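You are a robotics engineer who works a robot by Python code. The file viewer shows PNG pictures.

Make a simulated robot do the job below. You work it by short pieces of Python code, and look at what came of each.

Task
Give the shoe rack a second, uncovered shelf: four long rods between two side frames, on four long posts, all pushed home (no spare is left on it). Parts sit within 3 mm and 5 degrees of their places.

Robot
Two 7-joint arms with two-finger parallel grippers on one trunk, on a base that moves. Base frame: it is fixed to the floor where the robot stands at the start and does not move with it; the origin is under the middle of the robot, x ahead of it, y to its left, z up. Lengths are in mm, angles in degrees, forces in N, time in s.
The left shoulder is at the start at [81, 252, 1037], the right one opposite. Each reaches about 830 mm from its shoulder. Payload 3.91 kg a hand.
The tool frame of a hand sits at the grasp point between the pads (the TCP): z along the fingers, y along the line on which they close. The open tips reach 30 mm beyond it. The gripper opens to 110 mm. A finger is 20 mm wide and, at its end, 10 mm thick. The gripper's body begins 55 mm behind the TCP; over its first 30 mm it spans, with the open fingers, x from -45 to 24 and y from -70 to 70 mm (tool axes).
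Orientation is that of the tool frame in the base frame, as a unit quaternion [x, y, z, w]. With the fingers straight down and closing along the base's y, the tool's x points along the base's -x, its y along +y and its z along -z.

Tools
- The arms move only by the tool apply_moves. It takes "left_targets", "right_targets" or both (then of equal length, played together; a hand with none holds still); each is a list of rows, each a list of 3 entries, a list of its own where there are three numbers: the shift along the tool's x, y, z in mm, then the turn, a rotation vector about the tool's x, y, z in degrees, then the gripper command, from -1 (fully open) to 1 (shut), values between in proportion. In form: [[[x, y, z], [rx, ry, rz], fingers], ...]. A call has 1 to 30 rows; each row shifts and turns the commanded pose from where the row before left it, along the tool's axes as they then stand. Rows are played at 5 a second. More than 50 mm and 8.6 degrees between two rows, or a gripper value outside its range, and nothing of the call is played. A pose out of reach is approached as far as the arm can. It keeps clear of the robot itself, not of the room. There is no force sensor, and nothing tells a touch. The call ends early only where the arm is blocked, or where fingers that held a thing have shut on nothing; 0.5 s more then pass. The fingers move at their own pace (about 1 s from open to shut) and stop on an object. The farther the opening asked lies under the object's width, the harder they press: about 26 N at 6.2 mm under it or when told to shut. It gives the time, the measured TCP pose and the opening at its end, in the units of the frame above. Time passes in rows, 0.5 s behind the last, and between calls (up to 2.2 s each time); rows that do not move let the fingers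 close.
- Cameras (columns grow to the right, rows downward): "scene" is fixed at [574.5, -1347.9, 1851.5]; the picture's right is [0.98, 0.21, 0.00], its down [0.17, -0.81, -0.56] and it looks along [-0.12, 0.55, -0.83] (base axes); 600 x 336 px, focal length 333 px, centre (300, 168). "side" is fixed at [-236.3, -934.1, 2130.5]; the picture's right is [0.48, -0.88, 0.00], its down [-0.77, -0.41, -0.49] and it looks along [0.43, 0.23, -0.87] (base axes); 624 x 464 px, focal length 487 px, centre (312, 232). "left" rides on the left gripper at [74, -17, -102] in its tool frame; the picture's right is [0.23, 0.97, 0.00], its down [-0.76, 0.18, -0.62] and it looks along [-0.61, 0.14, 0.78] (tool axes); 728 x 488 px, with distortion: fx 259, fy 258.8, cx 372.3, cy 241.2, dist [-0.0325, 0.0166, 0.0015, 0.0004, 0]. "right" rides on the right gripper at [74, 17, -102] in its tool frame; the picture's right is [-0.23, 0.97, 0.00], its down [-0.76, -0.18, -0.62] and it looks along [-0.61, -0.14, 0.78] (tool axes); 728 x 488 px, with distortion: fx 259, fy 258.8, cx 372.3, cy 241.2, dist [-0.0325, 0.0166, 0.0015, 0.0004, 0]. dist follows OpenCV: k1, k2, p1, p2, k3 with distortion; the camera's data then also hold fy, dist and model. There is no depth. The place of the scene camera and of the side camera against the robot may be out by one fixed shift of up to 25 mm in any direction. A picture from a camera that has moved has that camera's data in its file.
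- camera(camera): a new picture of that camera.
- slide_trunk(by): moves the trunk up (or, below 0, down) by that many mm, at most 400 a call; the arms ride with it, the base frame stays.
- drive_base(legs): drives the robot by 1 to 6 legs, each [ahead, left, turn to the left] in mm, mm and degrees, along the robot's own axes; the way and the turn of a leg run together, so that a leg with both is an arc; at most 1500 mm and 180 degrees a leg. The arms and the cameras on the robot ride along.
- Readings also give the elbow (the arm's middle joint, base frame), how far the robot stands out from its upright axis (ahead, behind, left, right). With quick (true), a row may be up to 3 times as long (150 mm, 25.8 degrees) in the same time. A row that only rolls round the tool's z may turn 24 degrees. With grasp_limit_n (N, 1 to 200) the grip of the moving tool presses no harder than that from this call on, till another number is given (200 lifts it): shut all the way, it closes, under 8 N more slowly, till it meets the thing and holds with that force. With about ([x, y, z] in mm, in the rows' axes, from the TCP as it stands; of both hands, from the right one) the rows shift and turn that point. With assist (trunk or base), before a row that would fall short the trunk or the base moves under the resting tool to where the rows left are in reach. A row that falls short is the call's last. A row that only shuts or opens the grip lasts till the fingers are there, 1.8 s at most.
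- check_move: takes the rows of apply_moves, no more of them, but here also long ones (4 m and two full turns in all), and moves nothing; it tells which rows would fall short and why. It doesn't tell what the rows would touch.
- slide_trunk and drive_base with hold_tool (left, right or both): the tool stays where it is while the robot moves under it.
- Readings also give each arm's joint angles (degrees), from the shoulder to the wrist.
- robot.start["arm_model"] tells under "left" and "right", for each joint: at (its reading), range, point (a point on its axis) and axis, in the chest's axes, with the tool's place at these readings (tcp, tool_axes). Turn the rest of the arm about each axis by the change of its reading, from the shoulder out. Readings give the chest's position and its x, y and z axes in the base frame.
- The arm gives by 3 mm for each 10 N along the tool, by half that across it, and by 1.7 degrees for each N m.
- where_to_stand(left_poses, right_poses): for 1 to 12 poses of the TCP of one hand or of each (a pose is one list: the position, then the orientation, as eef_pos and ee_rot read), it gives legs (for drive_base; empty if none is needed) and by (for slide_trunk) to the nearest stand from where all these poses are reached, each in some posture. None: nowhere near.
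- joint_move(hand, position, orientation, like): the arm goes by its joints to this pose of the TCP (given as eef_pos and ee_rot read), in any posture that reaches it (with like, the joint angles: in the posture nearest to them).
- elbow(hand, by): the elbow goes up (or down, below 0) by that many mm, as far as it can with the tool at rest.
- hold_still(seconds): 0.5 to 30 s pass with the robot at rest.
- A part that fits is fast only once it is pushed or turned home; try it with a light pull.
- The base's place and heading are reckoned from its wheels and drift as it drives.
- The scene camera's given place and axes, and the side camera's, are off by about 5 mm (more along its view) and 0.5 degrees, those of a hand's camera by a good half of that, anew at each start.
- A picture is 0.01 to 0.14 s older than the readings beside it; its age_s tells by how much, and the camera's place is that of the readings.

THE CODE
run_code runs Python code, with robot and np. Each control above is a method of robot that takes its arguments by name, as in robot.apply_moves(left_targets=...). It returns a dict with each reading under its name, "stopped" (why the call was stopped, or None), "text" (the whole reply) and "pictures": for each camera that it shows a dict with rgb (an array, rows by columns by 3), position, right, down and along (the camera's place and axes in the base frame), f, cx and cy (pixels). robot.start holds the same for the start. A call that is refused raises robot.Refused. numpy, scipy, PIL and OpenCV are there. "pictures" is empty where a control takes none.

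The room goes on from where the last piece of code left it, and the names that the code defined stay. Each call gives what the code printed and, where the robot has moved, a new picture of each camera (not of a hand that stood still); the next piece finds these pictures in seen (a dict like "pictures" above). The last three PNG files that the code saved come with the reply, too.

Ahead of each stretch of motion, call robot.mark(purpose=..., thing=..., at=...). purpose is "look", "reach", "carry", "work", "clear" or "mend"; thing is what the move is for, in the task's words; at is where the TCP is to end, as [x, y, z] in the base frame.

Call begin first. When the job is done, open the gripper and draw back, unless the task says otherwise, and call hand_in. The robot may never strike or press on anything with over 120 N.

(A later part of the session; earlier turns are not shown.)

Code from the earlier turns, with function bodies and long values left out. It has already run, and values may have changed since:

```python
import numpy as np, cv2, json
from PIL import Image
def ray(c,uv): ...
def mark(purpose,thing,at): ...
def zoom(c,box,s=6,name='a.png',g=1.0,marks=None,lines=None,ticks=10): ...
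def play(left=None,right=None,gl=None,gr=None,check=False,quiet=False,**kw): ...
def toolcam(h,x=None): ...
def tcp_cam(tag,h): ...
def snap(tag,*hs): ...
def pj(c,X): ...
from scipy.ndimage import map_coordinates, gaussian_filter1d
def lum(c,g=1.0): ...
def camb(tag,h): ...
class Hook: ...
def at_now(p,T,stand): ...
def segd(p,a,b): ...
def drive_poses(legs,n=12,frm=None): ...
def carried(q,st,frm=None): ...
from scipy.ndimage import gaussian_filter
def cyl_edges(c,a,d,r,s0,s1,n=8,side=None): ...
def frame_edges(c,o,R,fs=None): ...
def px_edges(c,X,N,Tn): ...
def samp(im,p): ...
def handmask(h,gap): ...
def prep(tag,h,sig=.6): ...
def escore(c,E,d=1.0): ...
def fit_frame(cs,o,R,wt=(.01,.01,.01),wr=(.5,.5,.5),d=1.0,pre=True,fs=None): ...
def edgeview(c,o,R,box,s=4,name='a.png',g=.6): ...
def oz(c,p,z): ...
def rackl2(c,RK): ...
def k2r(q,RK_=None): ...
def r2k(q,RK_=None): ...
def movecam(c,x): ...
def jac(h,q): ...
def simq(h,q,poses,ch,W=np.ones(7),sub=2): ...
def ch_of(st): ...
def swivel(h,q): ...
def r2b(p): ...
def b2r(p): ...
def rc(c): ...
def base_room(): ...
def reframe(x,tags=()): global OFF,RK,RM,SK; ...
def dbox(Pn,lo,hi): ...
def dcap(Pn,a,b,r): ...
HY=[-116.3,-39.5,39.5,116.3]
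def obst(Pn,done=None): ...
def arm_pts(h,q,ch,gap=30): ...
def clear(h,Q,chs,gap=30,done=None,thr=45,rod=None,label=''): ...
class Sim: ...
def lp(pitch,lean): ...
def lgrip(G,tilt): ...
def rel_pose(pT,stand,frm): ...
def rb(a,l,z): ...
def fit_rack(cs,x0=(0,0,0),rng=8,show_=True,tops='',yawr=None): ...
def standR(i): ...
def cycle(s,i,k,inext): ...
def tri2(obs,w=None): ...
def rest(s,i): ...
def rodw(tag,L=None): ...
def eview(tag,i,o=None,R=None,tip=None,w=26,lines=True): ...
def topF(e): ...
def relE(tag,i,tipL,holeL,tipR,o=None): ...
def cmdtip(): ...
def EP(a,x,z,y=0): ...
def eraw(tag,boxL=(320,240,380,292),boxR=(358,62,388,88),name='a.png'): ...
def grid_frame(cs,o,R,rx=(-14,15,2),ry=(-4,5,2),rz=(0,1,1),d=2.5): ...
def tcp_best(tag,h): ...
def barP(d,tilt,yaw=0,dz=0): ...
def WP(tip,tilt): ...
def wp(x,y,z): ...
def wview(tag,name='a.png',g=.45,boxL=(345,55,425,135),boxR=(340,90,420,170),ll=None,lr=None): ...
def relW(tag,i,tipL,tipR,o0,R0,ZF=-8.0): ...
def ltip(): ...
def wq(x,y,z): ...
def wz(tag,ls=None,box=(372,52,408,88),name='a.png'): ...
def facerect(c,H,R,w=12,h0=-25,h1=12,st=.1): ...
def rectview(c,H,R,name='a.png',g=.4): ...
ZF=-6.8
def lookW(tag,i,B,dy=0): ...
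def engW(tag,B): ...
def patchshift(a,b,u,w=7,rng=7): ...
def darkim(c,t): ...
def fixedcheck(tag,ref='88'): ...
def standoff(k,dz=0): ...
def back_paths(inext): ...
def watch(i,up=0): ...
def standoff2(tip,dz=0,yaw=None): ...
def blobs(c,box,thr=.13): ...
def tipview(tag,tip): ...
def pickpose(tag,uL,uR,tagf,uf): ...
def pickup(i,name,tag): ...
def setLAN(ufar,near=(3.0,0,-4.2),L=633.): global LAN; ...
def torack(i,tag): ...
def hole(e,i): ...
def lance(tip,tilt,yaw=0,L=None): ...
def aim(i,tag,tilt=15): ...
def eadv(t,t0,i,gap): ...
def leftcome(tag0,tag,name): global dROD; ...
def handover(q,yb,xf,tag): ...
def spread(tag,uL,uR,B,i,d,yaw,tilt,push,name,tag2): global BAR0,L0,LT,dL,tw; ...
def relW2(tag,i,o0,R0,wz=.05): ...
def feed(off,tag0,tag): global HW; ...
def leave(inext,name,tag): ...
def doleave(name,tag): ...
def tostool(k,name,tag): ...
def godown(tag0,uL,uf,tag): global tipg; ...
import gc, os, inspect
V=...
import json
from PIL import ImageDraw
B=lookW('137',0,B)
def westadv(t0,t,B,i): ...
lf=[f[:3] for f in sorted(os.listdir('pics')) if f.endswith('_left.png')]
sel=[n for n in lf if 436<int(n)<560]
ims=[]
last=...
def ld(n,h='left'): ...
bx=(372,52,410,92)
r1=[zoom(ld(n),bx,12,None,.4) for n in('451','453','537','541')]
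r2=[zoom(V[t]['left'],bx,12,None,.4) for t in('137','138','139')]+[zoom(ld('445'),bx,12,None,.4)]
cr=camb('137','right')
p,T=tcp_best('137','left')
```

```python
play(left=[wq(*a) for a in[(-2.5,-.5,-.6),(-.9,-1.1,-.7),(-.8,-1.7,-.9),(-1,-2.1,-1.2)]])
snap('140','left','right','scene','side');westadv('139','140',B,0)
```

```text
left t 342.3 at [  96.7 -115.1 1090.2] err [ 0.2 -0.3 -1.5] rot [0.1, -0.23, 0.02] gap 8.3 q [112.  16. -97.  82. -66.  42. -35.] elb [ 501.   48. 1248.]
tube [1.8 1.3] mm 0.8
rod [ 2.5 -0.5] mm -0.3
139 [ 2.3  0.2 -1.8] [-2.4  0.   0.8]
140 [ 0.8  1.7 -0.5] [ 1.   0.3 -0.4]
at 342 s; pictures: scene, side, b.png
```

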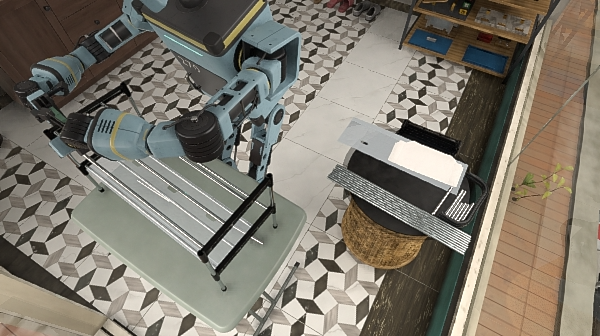

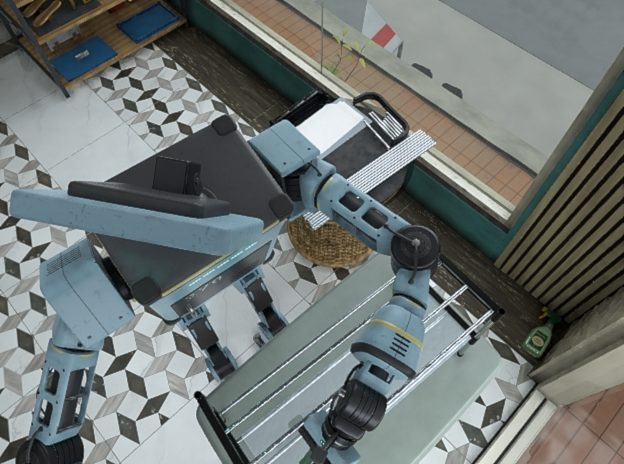

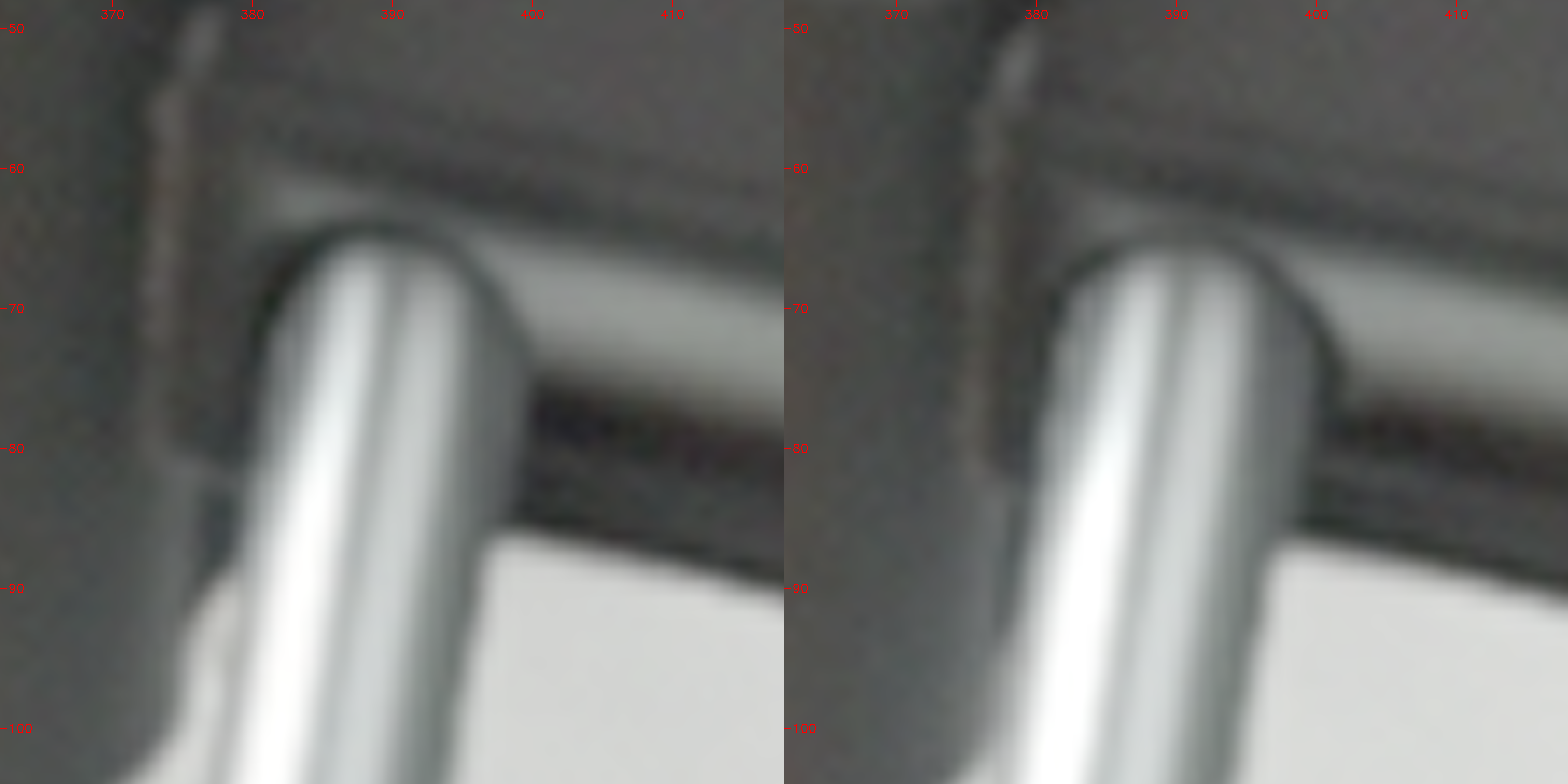

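```python
play(left=[wq(*a) for a in[(-1.1,-1.8,-1.8),(-1.3,-1.7,-2.4),(-1.8,-1.7,-2.8),(-3,-1.7,-2.7)]])
snap('141','left','right','scene','side');westadv('140','141',B,0)
```

```text
left t 343.4 at [  95.1 -115.8 1090.1] err [ 0.6 -1.4 -0.1] rot [0.06, -0.24, -0.08] gap 8.3 q [112.  16. -97.  82. -66.  42. -35.] elb [ 498.   50. 1247.]
tube [ 0.8 -0.3] mm -0.2
rod [1.1 0.6] mm 0.4
140 [ 0.8  1.7 -0.5] [ 1.   0.3 -0.4]
141 [ 0.1 -0.9  0.4] [-1.  -1.3 -0.5]
at 344 s; pictures: scene, side, b.png
```

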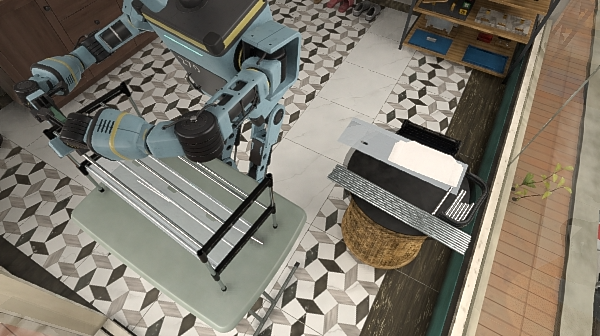

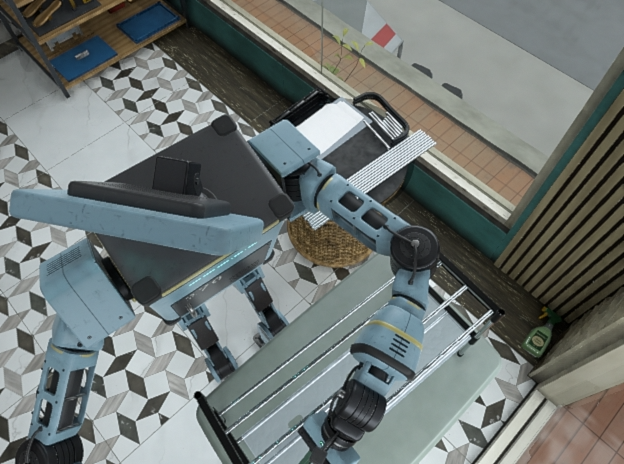

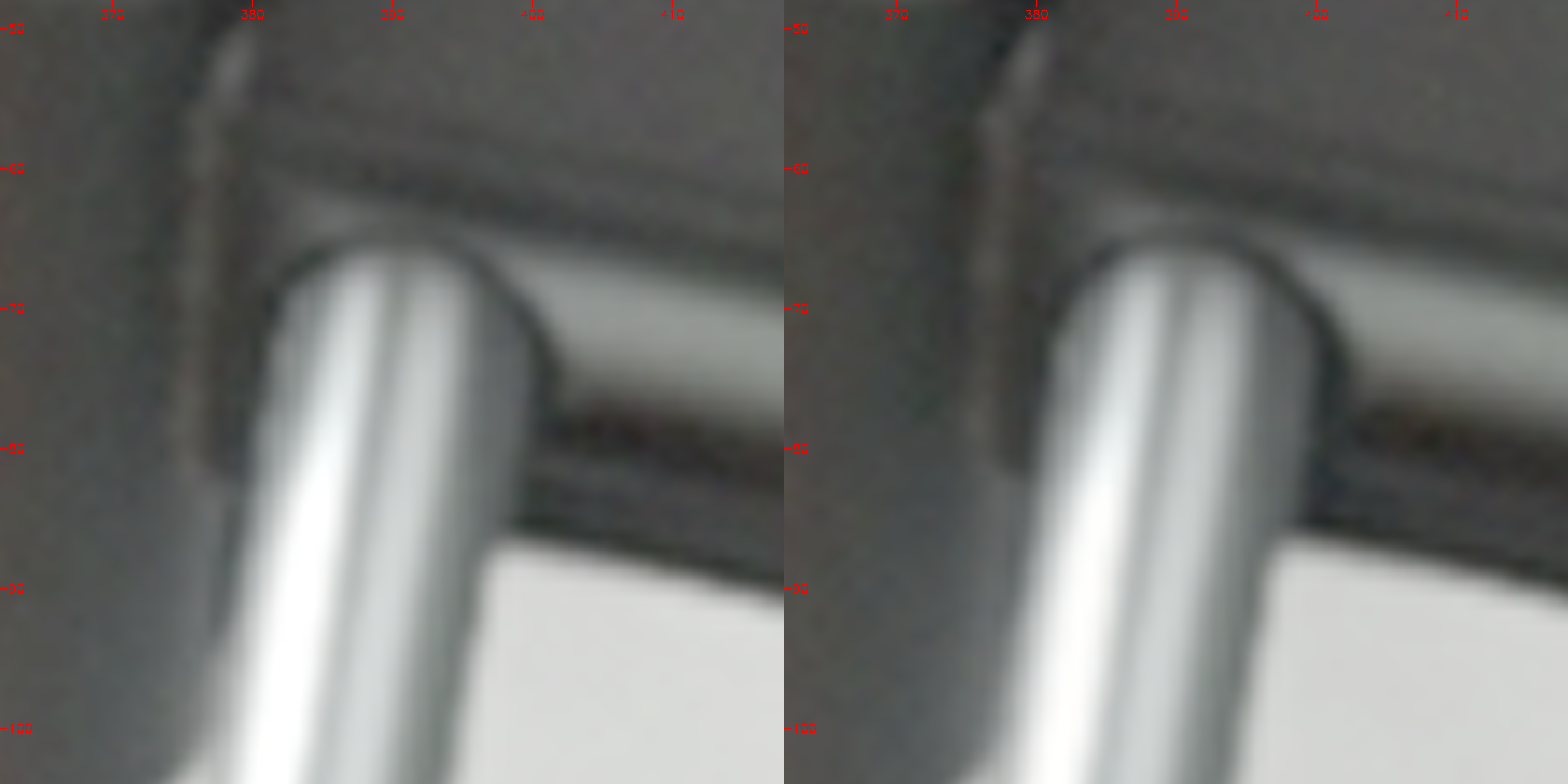

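```python
def relmove(t0,t,B,i,pr=True):
    "motion of the left gripper against the west frame, from both hand cameras"
    cl,cr=camb(t0,'left'),camb(t0,'right');rows=[];rhs=[]
    def nrm(c): 
        a=gaussian_filter(lum(c)**.5,.7);return a-gaussian_filter(a,6)
    A_,B_=[nrm(V[k]['left']) for k in(t0,t)];sg=np.sign(HY[i])
    for X in(B[0]+B[1]@[-sg*133,15,0],B[0]+B[1]@[-sg*133,-25,-8]):
        u=pj(cl,X)[0];s_=patchshift(A_,B_,u-[6*(sg<0)-6*(sg>0),0],12,18);J=np.stack([pj(cl,X-e)[0]-u for e in np.eye(3)],1);rows+=list(J);rhs+=list(s_)
    A_,B_=[nrm(V[k]['right']) for k in(t0,t)];p,T=tcp_best(t0,'left')
    for q_ in([10,8,-30],[12,12,-50],[10,-8,-35]):
        X=p+T@q_;u=pj(cr,X)[0];s_=patchshift(A_,B_,u,10,10);J=np.stack([pj(cr,X+e)[0]-u for e in np.eye(3)],1);rows+=[J[0],J[1]*.3];rhs+=[s_[0],s_[1]*.3]
    x,*_=np.linalg.lstsq(np.array(rows),np.array(rhs),rcond=None)
    if pr: print(t0,t,'moved',np.round(x,2).tolist(),'res',np.array(rows)@x-rhs)
    return x
for a,b in(('137','138'),('138','139'),('139','140'),('140','141'),('137','141')): relmove(a,b,B,0)
```

```text
137 138 moved [-2.5, 0.03, -0.77] res [-0.4 -1.7  0.8  2.1  0.2 -0.5  0.2 -0.5  0.2 -0.5]
138 139 moved [0.12, 0.26, -0.2] res [ 0.2  0.3 -0.  -0.2 -0.3 -0.3 -0.1 -0.4 -0.  -0.4]
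139 140 moved [-0.25, -1.1, 0.31] res [-0.5 -0.5  0.8  0.7  0.  -0.3 -0.  -0.4  0.  -0.3]
140 141 moved [0.05, -0.42, -0.15] res [ 0.   0.  -0.1 -0.1  0.1  0.1 -0.   0.2 -0.   0.1]
137 141 moved [-2.33, -1.35, -0.81] res [-0.3 -2.   1.   2.8  0.2 -1.1  0.  -1.2  0.2 -1.1]
at 344 s; pictures: none, as the robot has not moved
```

```python
for t in('139','140','141'): fixedcheck(t,'136')
ims=[]
for t in('137','141'):
    cl=camb(t,'left');r_=[]
    for y in(39.5,-39.5):
        u,v=pj(cl,B[0]+B[1]@[y,0,ZF])[0].astype(int);r_.append(zoom(cl,(u-24,v-18,u+24,v+26),10,None,.4))
    ims+=r_
Image.fromarray(np.hstack(ims)).save('a.png')
Image.fromarray(np.hstack([zoom(V[t]['right'],(340,0,390,100),9,None,.5) for t in('136','137','139','141')])).save('b.png')
```

```text
scene topNW(-1.4,-1.2) topSW(9.5,-3.1) topNE(-0.4,-0.4) topSE(-2.1,-0.5) lowNW(-3.2,-6.1) lowSW(-0.2,-0.4) lowNE(-0.7,-0.1) lowSE(0.4,-0.3) footNW(-17.9,-0.5) footSW(-0.1,0.1) footNE(0.0,-0.0) footSE(0.0,0.0)
side topNW(-2.4,-1.0) topNE(-12.3,-4.1) topSE(-1.5,-0.4) lowNW(-1.6,2.5) lowNE(-14.5,-4.6) lowSE(0.1,-0.2) footNW(-1.0,1.2) footNE(-17.5,-3.8) footSE(0.1,0.0)
scene topNW(-0.5,-0.6) topSW(14.1,-3.5) topNE(1.6,-3.4) topSE(-0.3,-3.4) lowNW(6.1,-33.1) lowSW(0.6,-0.3) lowNE(0.1,0.1) lowSE(1.1,-0.5) footNW(-7.6,-4.2) footSW(-0.1,0.1) footNE(-0.0,-0.0) footSE(0.0,-0.0)
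side topNW(-1.1,-0.9) topNE(-11.4,-2.9) topSE(0.5,-3.5) lowNW(-0.5,-0.5) lowNE(-12.1,-3.9) lowSE(0.6,-1.5) footNW(0.1,0.1) footNE(-14.5,-4.0) footSE(0.1,0.1)
scene topNW(-0.6,-1.2) topSW(12.8,-4.0) topNE(1.1,-3.8) topSE(-1.5,-4.0) lowNW(2.6,-35.6) lowSW(0.5,-0.3) lowNE(-0.4,-0.4) lowSE(0.9,-0.7) footNW(-18.6,-0.3) footSW(-0.1,0.1) footNE(0.0,-0.0) footSE(0.0,-0.0)
side topNW(-1.4,-1.3) topNE(-13.3,-2.8) topSE(-0.5,-3.8) lowNW(-0.9,0.7) lowNE(-15.1,-4.1) lowSE(0.4,-1.6) footNW(-0.7,-7.4) footNE(-18.1,-4.4) footSE(0.0,-0.0)
at 344 s; pictures: a.png, b.png
```

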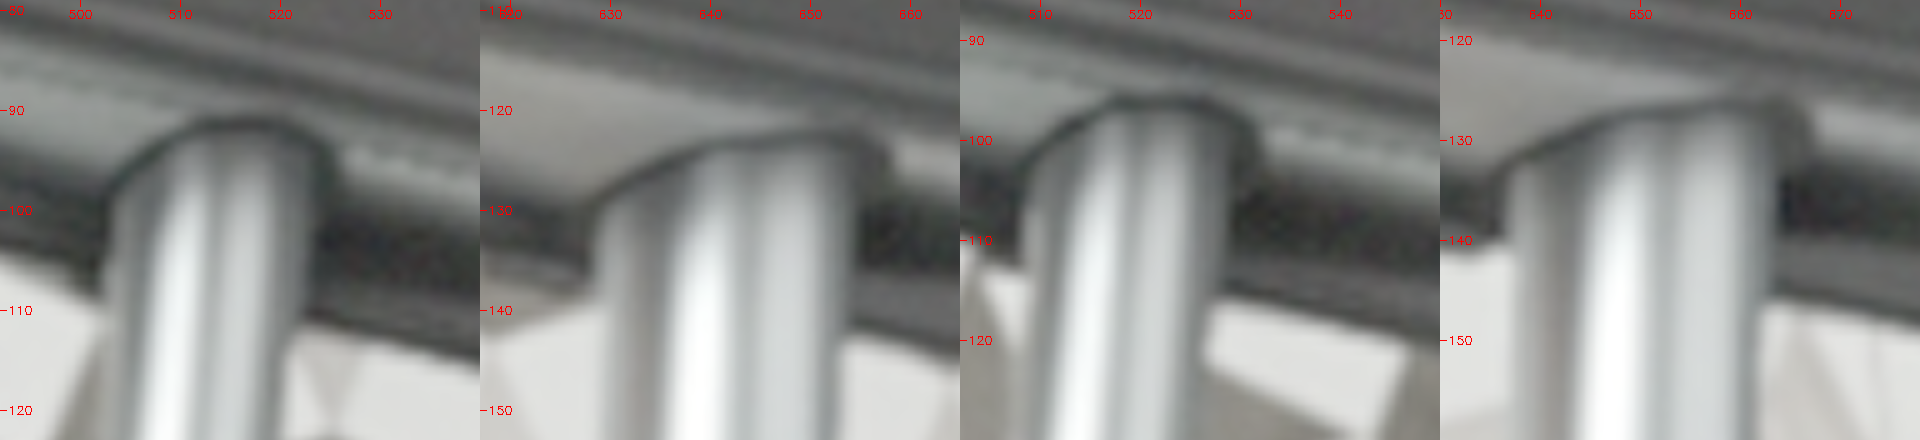

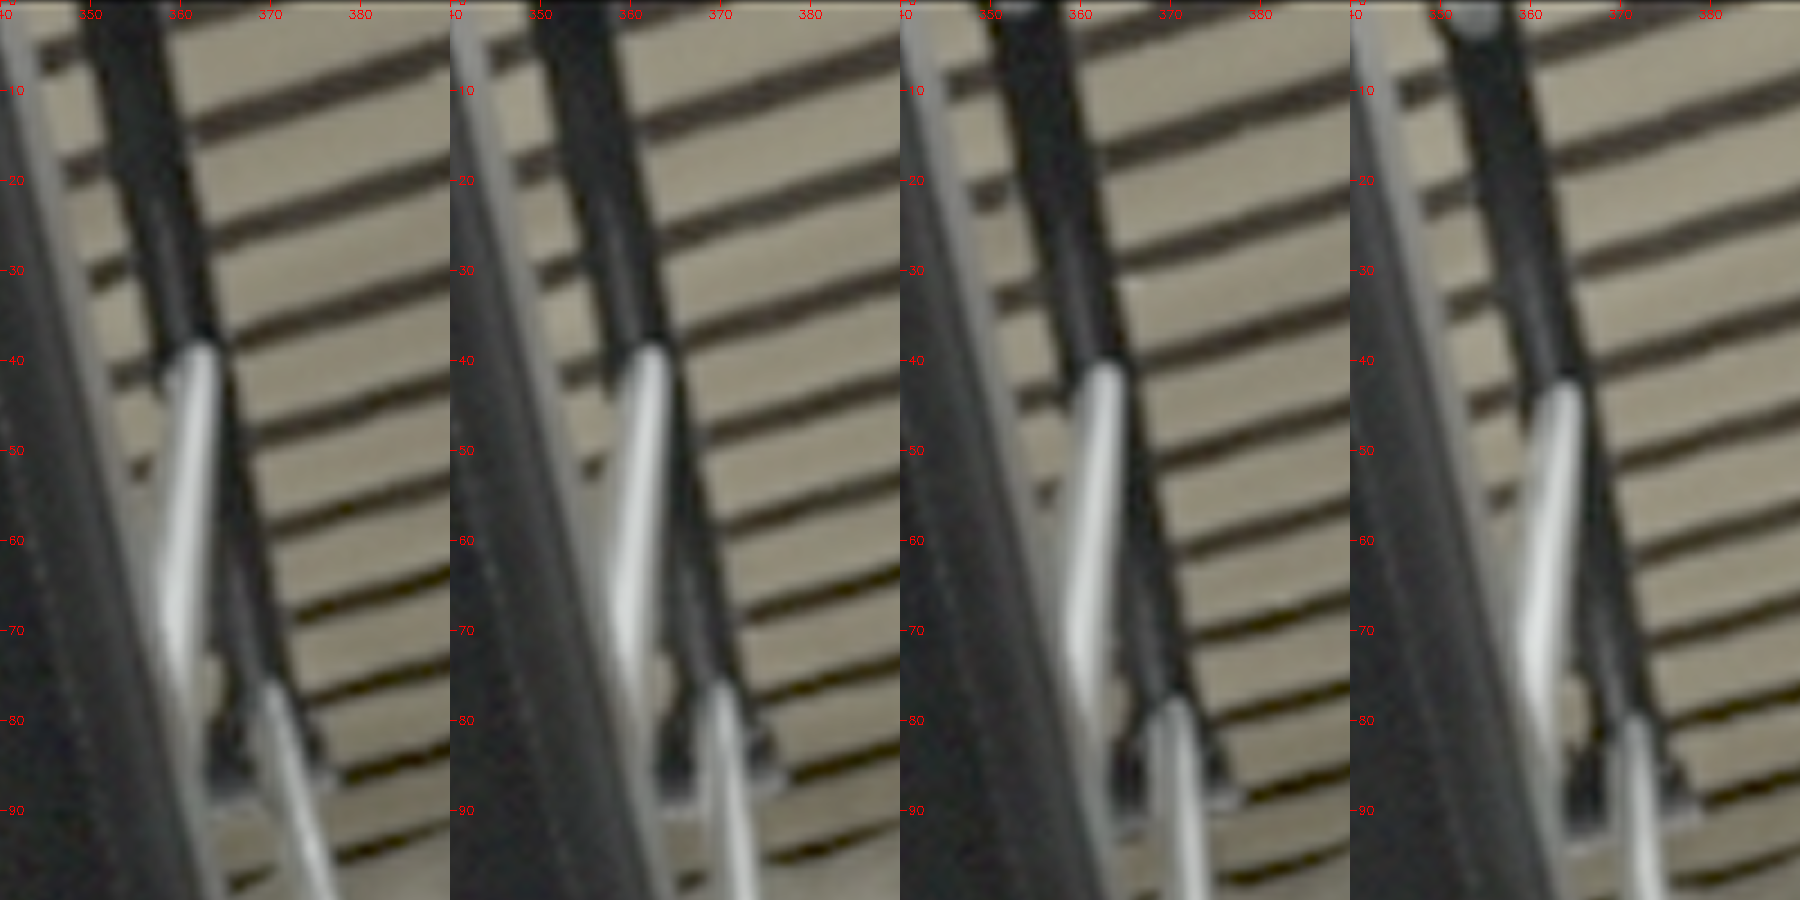

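```python
mark('mend','third long rod, caught on the rim of its west hole',wq(-4,-.4,-1)[0])
play(left=[wq(*a) for a in[(-.5,-1.2,-2.2),(2,-.7,-1.6),(3.6,-.4,-1.2)]])
snap('142','left','right','scene','side');westadv('141','142',B,0);relmove('141','142',B,0);fixedcheck('142','136')
```

```text
left t 344.4 at [ 101.5 -114.9 1089.8] err [ 0.4 -1.8 -1.9] rot [0.06, -0.24, -0.08] gap 8.3 q [113.  16. -98.  83. -66.  42. -35.] elb [ 502.   48. 1246.]
tube [ 0.3 -2.4] mm -1.4
rod [-0.1 -3.5] mm -2.3
141 [ 0.1 -0.9  0.4] [-1.  -1.3 -0.5]
142 [-0.1 -0.5  0.2] [ 1.6  0.3 -0.5]
141 142 moved [0.95, 0.39, -0.65] res [ 0.1  0.4 -0.  -0.4 -0.2 -0.2 -0.2 -0.2 -0.  -0.2]
scene topNW(-0.3,-0.1) topSW(17.2,-3.0) topNE(1.1,-2.0) topSE(2.1,-1.5) lowNW(6.5,-27.5) lowSW(0.7,-0.3) lowNE(-0.3,-0.3) lowSE(1.2,0.4) footNW(-15.7,2.9) footSW(-0.1,0.1) footNE(-0.0,-0.0) footSE(0.0,0.0)
side topNW(-0.8,-0.1) topNE(-7.8,-2.3) topSE(3.0,-1.9) lowNW(-0.3,0.0) lowNE(-8.4,-2.4) lowSE(1.0,-1.3) footNW(-0.1,-0.1) footNE(-10.2,-2.6) footSE(0.1,0.1)
at 344 s; pictures: scene, left, side, b.png
```

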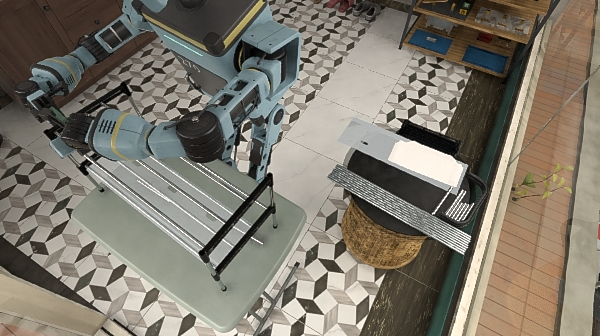

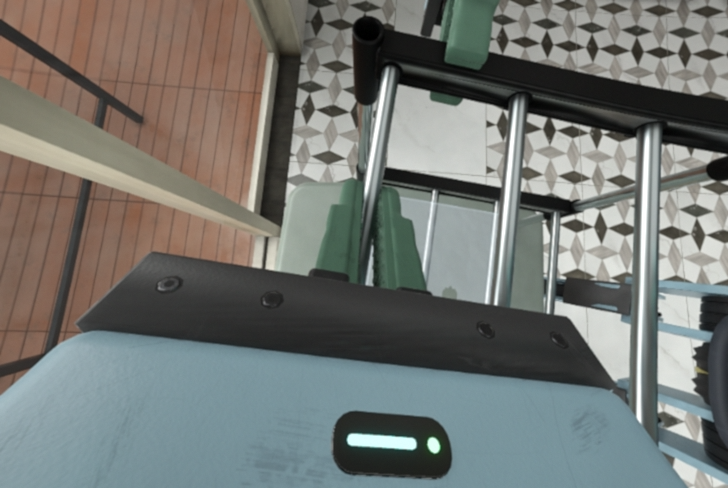

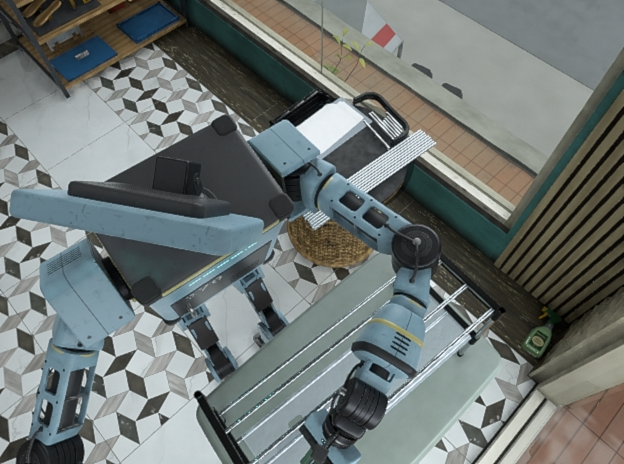

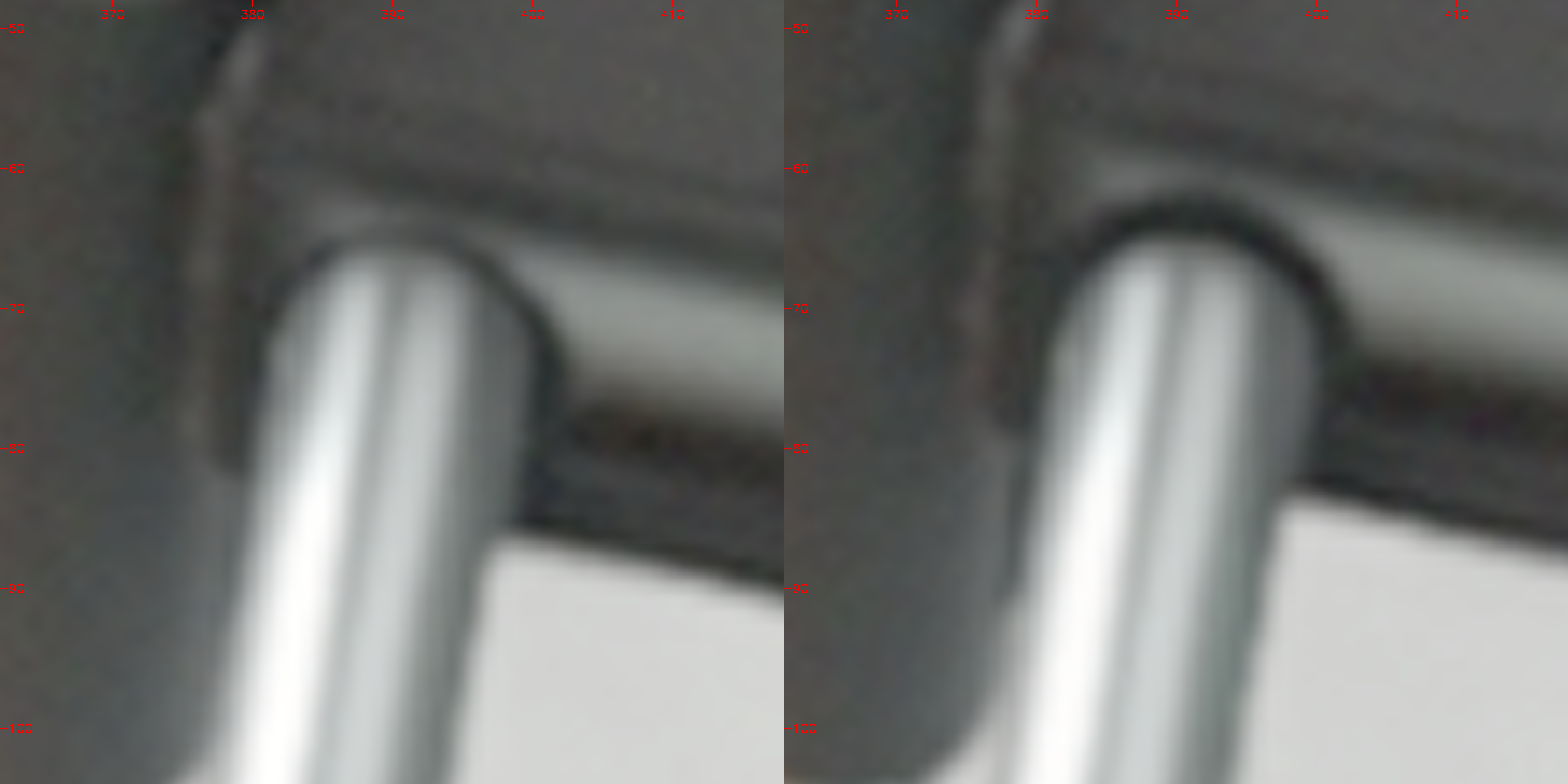

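```python
play(left=[wq(*a) for a in[(2.8,-.2,-1.4),(2,-.2,-1.7),(1,-.2,-1.9),(-.2,-.2,-2)]])
snap('143','left','right','scene','side');westadv('142','143',B,0);relmove('142','143',B,0);relmove('141','143',B,0);fixedcheck('143','136')
```

```text
left t 345.5 at [  97.3 -113.4 1090.5] err [ 0.  -0.5 -0.4] rot [0.1, -0.23, 0.02] gap 8.3 q [113.  16. -98.  83. -66.  42. -34.] elb [ 501.   50. 1249.]
tube [-1.3  1.3] mm 0.8
rod [-1.4  1.5] mm 1.0
142 [-0.1 -0.5  0.2] [ 1.6  0.3 -0.5]
143 [-0.2 -1.2  0.3] [-0.  -0.4 -0.8]
142 143 moved [-0.74, 0.81, -0.05] res [-0.1 -0.2  0.1  0.2  0.   0.1  0.1  0.1  0.1  0. ]
141 143 moved [0.07, 1.17, -0.71] res [ 0.2  0.3 -0.3 -0.4 -0.2 -0.  -0.  -0.   0.  -0.1]
scene topNW(-0.6,-0.4) topSW(14.3,-3.2) topNE(1.2,-1.0) topSE(-0.2,-0.8) lowNW(-3.0,-3.3) lowSW(0.7,-0.3) lowNE(-0.6,-0.2) lowSE(0.9,-0.0) footNW(-11.5,-0.8) footSW(-0.1,0.1) footNE(0.0,-0.0) footSE(0.0,-0.0)
side topNW(-1.4,-0.6) topNE(-9.4,-2.3) topSE(0.3,-0.8) lowNW(-0.8,0.6) lowNE(-10.6,-3.1) lowSE(0.9,-0.8) footNW(-0.7,-6.3) footNE(-12.4,-3.4) footSE(0.1,0.1)
at 345 s; pictures: scene, side, b.png
```

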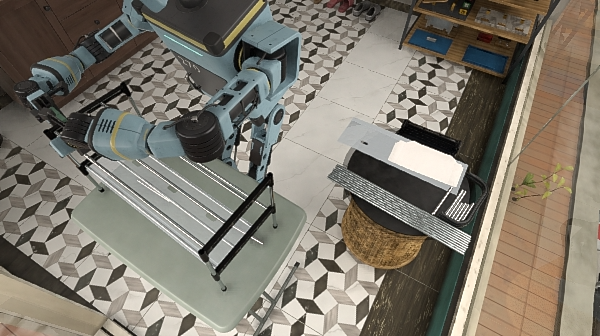

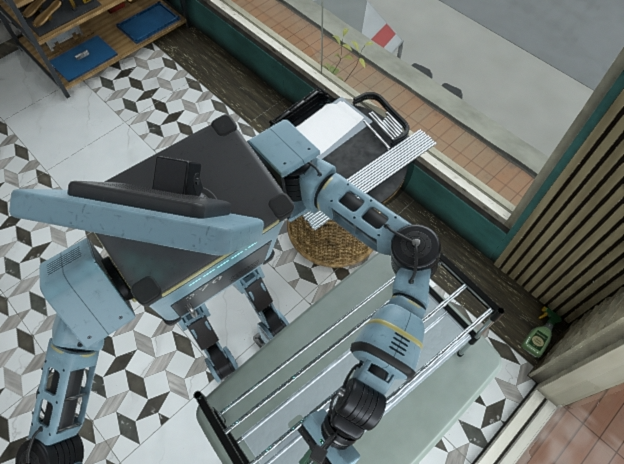

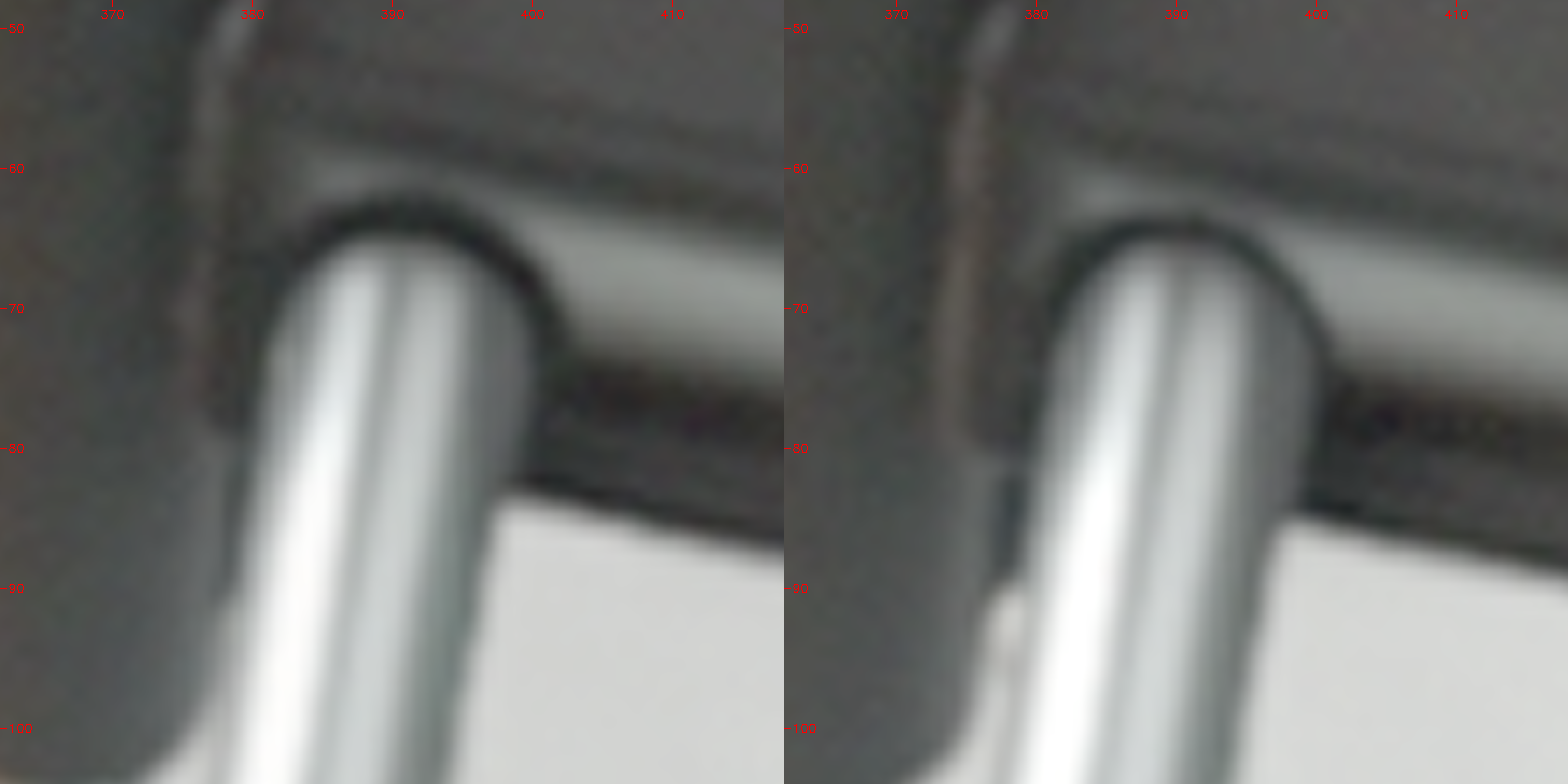

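```python
rf=[f[:3] for f in sorted(os.listdir('pics')) if f.endswith('_right.png') and 534<int(f[:3])<553];print(rf)
ims=[zoom(ld(n,'right'),(350,60,410,200),7,None,.6) for n in rf if n in('542','543','548')][:2]+[zoom(V[t]['right'],(350,60,410,200),7,None,.6) for t in('141','143')]
Image.fromarray(np.hstack(ims)).save('a.png')
```

```text
['535', '538', '539', '542', '543', '545', '548', '551']
at 345 s; pictures: a.png
```

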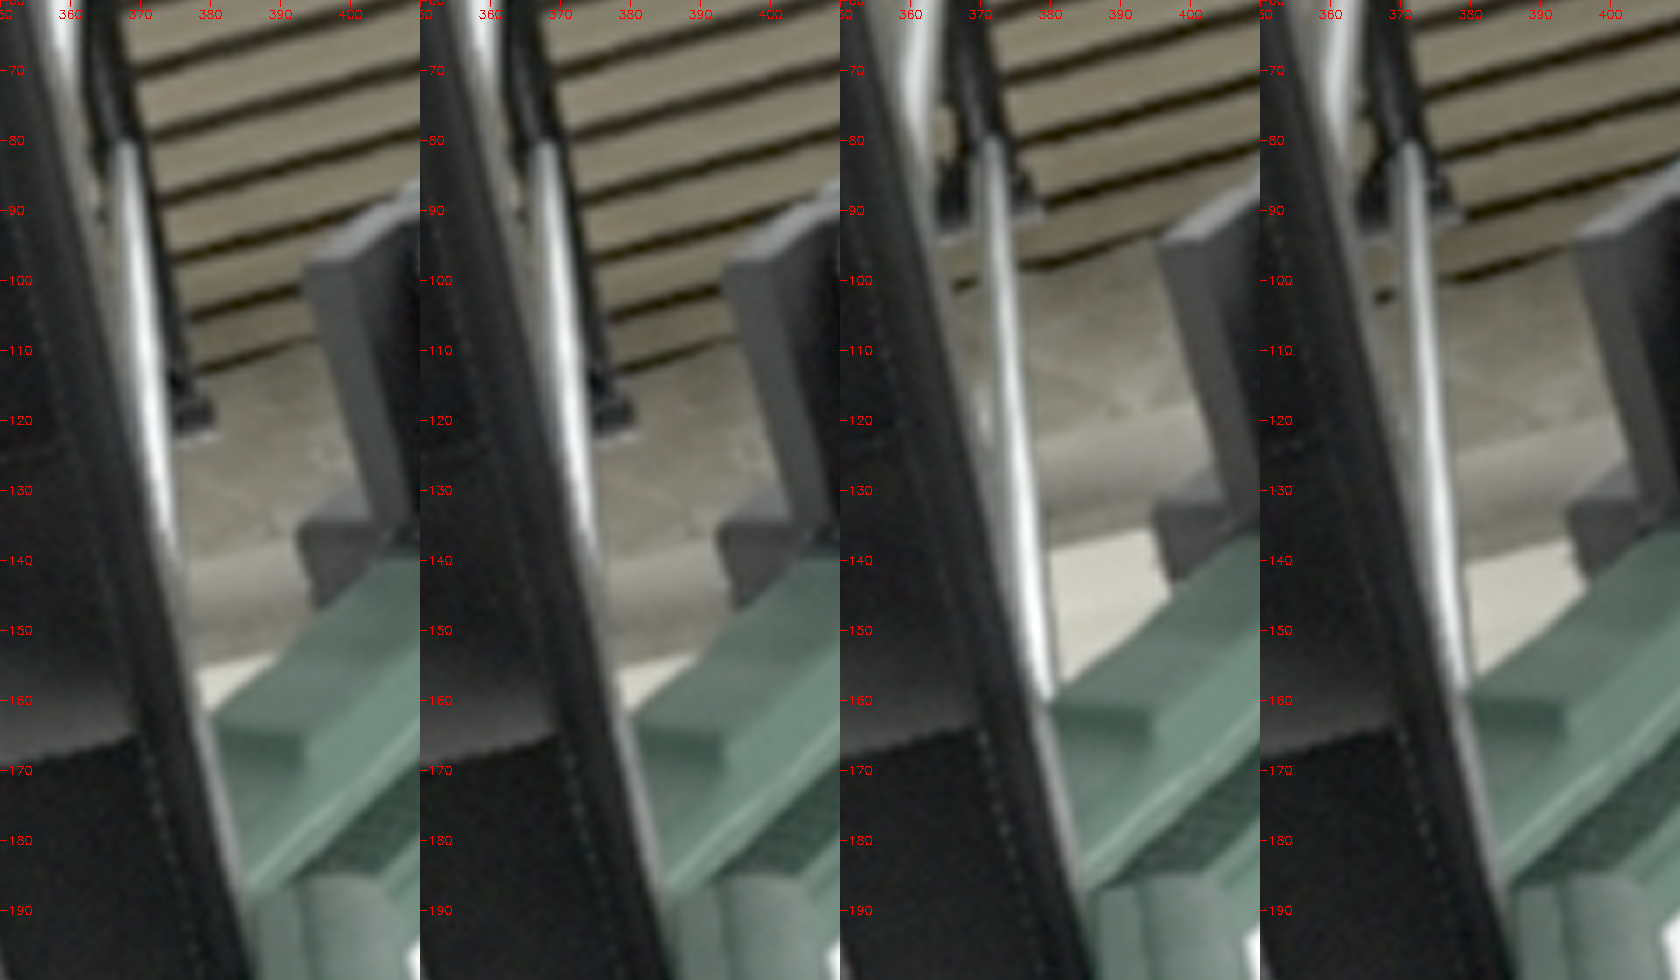

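```python
def rodz(c,yoff,u0,u1):
    tc=toolcam('right');im=gaussian_filter(lum(c)**.5,.5);pts=[]
    for v in range(86,136):
        ue=u0+(u1-u0)*(v-82)/56;us=np.arange(ue-2.2,ue+2.21,.05);pr_=map_coordinates(im,[np.full(len(us),v),us-.5],order=3);pts.append((us[np.gradient(pr_).argmin()],v+.5))
    pts=np.array(pts);k=np.polyfit(pts[:,1],pts[:,0],1);ok=np.abs(np.polyval(k,pts[:,1])-pts[:,0])<.35;k=np.polyfit(pts[ok,1],pts[ok,0],1)
    o_,d1=ray(tc,(np.polyval(k,86),86));_,d2=ray(tc,(np.polyval(k,136),136));n=np.cross(d1,d2);n/=np.linalg.norm(n)*np.sign(n[1])
    y=(n@o_-4.85-n[0]*yoff-n[2]*32)/n[1]
    # bar's outer top edge / lower edge
    e=[]
    for v,ue in((180,342.5),(192,346.5),(30,349.5),(150,377)):
        us=np.arange(ue-4,ue+4,.05);pr_=map_coordinates(im,[np.full(len(us),v),us-.5],order=3);e.append(round(float(us[np.abs(np.gradient(pr_)).argmax()]),2))
    return round(y,2),np.round(np.polyval(k,[86,136]),2).tolist(),ok.sum(),e
for n in('538','542','543','545'): print(n,rodz(ld(n,'right'),-37.5,369.7,375.6))
for t in('137','138','139','140','141','142','143'): print(t,rodz(V[t]['right'],-36,373.2,378.8))
```

```text
538 (np.float64(-2.26), [370.71, 375.71], np.int64(43), [344.9, 348.5, 351.3, 374.95])
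542 (np.float64(-3.71), [370.6, 374.98], np.int64(45), [344.95, 348.65, 347.1, 374.65])
543 (np.float64(-3.71), [370.59, 374.98], np.int64(45), [344.95, 348.6, 351.15, 374.6])
545 (np.float64(-3.79), [370.63, 374.97], np.int64(45), [344.9, 348.65, 347.1, 374.8])
137 (np.float64(1.39), [372.3, 378.42], np.int64(48), [345.5, 349.3, 349.85, 380.05])
138 (np.float64(-0.83), [372.18, 377.3], np.int64(48), [345.45, 349.45, 349.9, 378.95])
139 (np.float64(-1.5), [372.8, 377.43], np.int64(48), [345.35, 349.6, 346.35, 378.9])
140 (np.float64(-1.26), [373.2, 377.82], np.int64(50), [345.5, 349.4, 346.25, 376.7])
141 (np.float64(-1.64), [373.5, 377.85], np.int64(45), [345.35, 349.35, 346.3, 379.25])
142 (np.float64(-2.59), [373.38, 377.33], np.int64(47), [345.35, 349.35, 346.35, 378.9])
143 (np.float64(-2.56), [373.16, 377.19], np.int64(47), [345.4, 349.55, 346.35, 375.2])
at 345 s; pictures: none, as the robot has not moved
```

```python
play(left=[wq(*a) for a in[(2.2,-.5,-2),(2.3,-.5,-2.3),(2.0,-.5,-2.7),(1.6,-.5,-3.1),(.8,-.5,-3.2),(-.5,-.5,-3.0)]])
snap('144','left','right','scene','side');westadv('143','144',B,0);relmove('143','144',B,0);print(rodz(V['144']['right'],-36,373.2,377.3));fixedcheck('144','136')
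```

```text
left t 347.1 at [  97.6 -114.1 1088.3] err [ 0.6 -0.9 -1.6] rot [0.1, -0.45, -0.09] gap 8.3 q [112.  16. -98.  83. -66.  42. -34.] elb [ 500.   51. 1247.]
tube [ 0.3 -2.8] mm -1.7
rod [ 1.6 -2.3] mm -1.5
143 [-0.2 -1.2  0.3] [-0.  -0.4 -0.8]
144 [ 0.6 -0.9 -0.1] [-0.  -0.5 -0.8]
143 144 moved [0.13, 0.2, -1.59] res [ 0.1  0.3 -0.1 -0.3 -0.  -0.1 -0.1 -0.2 -0.1 -0.1]
(np.float64(-4.69), [373.1, 376.19], np.int64(48), [345.25, 349.3, 346.45, 379.0])
scene topNW(-0.5,-0.6) topSW(16.2,-3.1) topNE(1.4,-2.2) topSE(-0.2,-2.1) lowNW(6.9,-33.6) lowSW(0.7,-0.3) lowNE(-0.4,-0.3) lowSE(1.1,0.0) footNW(-11.4,-1.0) footSW(-0.1,0.0) footNE(-0.0,-0.0) footSE(0.0,-0.0)
side topNW(-1.1,-0.9) topNE(-11.6,-3.2) topSE(-0.2,-2.0) lowNW(-0.7,0.5) lowNE(-12.2,-3.8) lowSE(1.0,-1.3) footNW(-0.3,-0.6) footNE(-14.9,-3.6) footSE(0.1,0.1)
at 347 s; pictures: scene, side, b.png
```

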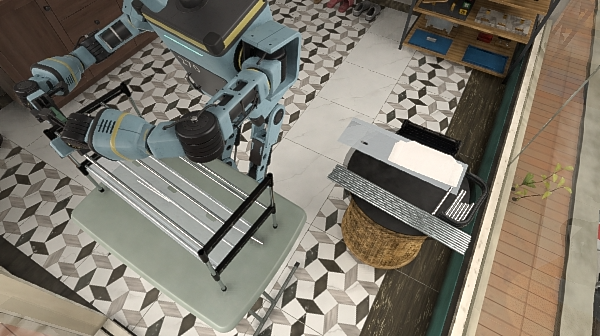

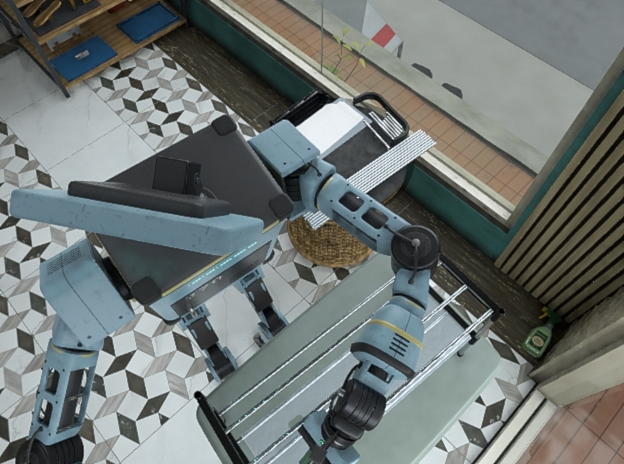

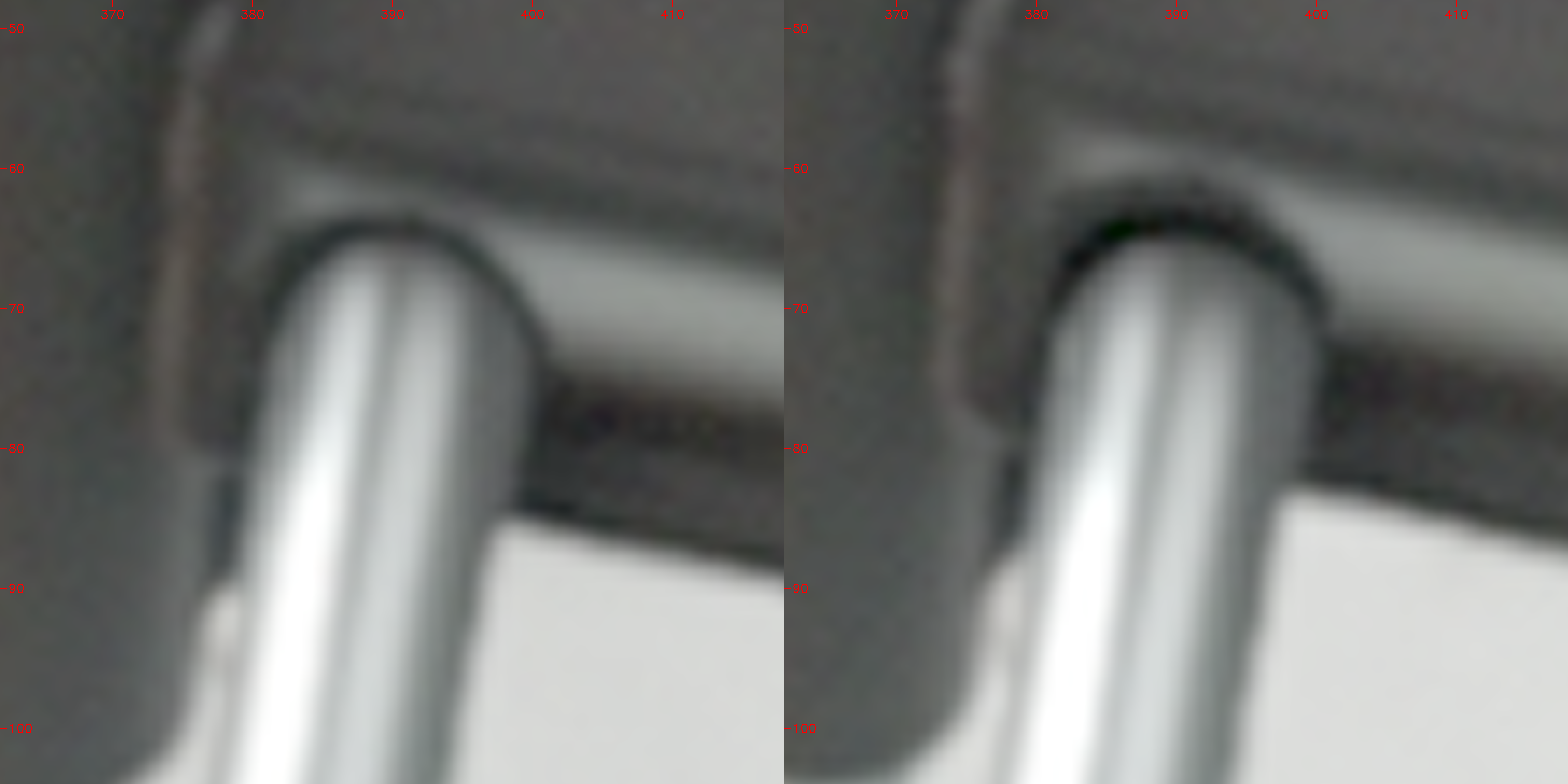

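```python
play(left=[wq(*a) for a in[(1.2,-1.0,-2.7),(1.9,-1.35,-2.15)]])
snap('145','left','right','scene','side');westadv('144','145',B,0);relmove('144','145',B,0);relmove('143','145',B,0);print(rodz(V['145']['right'],-36,373.2,376.8));fixedcheck('145','136')
```

```text
left t 348.0 at [  99.4 -114.9 1088.9] err [-0.  -0.9 -1.9] rot [0.08, -0.35, -0.08] gap 8.3 q [112.  16. -97.  82. -66.  42. -35.] elb [ 499.   50. 1246.]
tube [2.8 1.6] mm 0.9
rod [2.  0.9] mm 0.6
144 [ 0.6 -0.9 -0.1] [-0.  -0.5 -0.8]
145 [ 0. -0. -1.] [ 0.8  0.6 -0.2]
144 145 moved [0.3, -1.9, 0.93] res [-0.3 -0.2  0.3  0.3  0.1 -0.   0.   0.   0.  -0. ]
143 145 moved [0.44, -1.7, -0.64] res [-0.3  0.   0.5  0.   0.  -0.1 -0.1 -0.2 -0.1 -0.1]
(np.float64(-3.03), [373.3, 377.08], np.int64(50), [345.35, 349.4, 346.4, 375.75])
scene topNW(-0.4,-0.1) topSW(18.0,-3.8) topNE(1.3,-2.9) topSE(1.7,-2.5) lowNW(8.7,-30.8) lowSW(0.8,-0.3) lowNE(-0.5,-0.3) lowSE(1.2,-0.4) footNW(-15.8,2.6) footSW(-0.1,0.0) footNE(0.0,-0.0) footSE(0.0,-0.0)
side topNW(-0.9,-0.2) topNE(-9.1,-2.7) topSE(1.8,-3.2) lowNW(-0.3,-0.2) lowNE(-10.2,-3.5) lowSE(0.9,-1.5) footNW(-0.2,-0.3) footNE(-12.8,-3.5) footSE(0.1,0.0)
at 348 s; pictures: scene, side, b.png
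```

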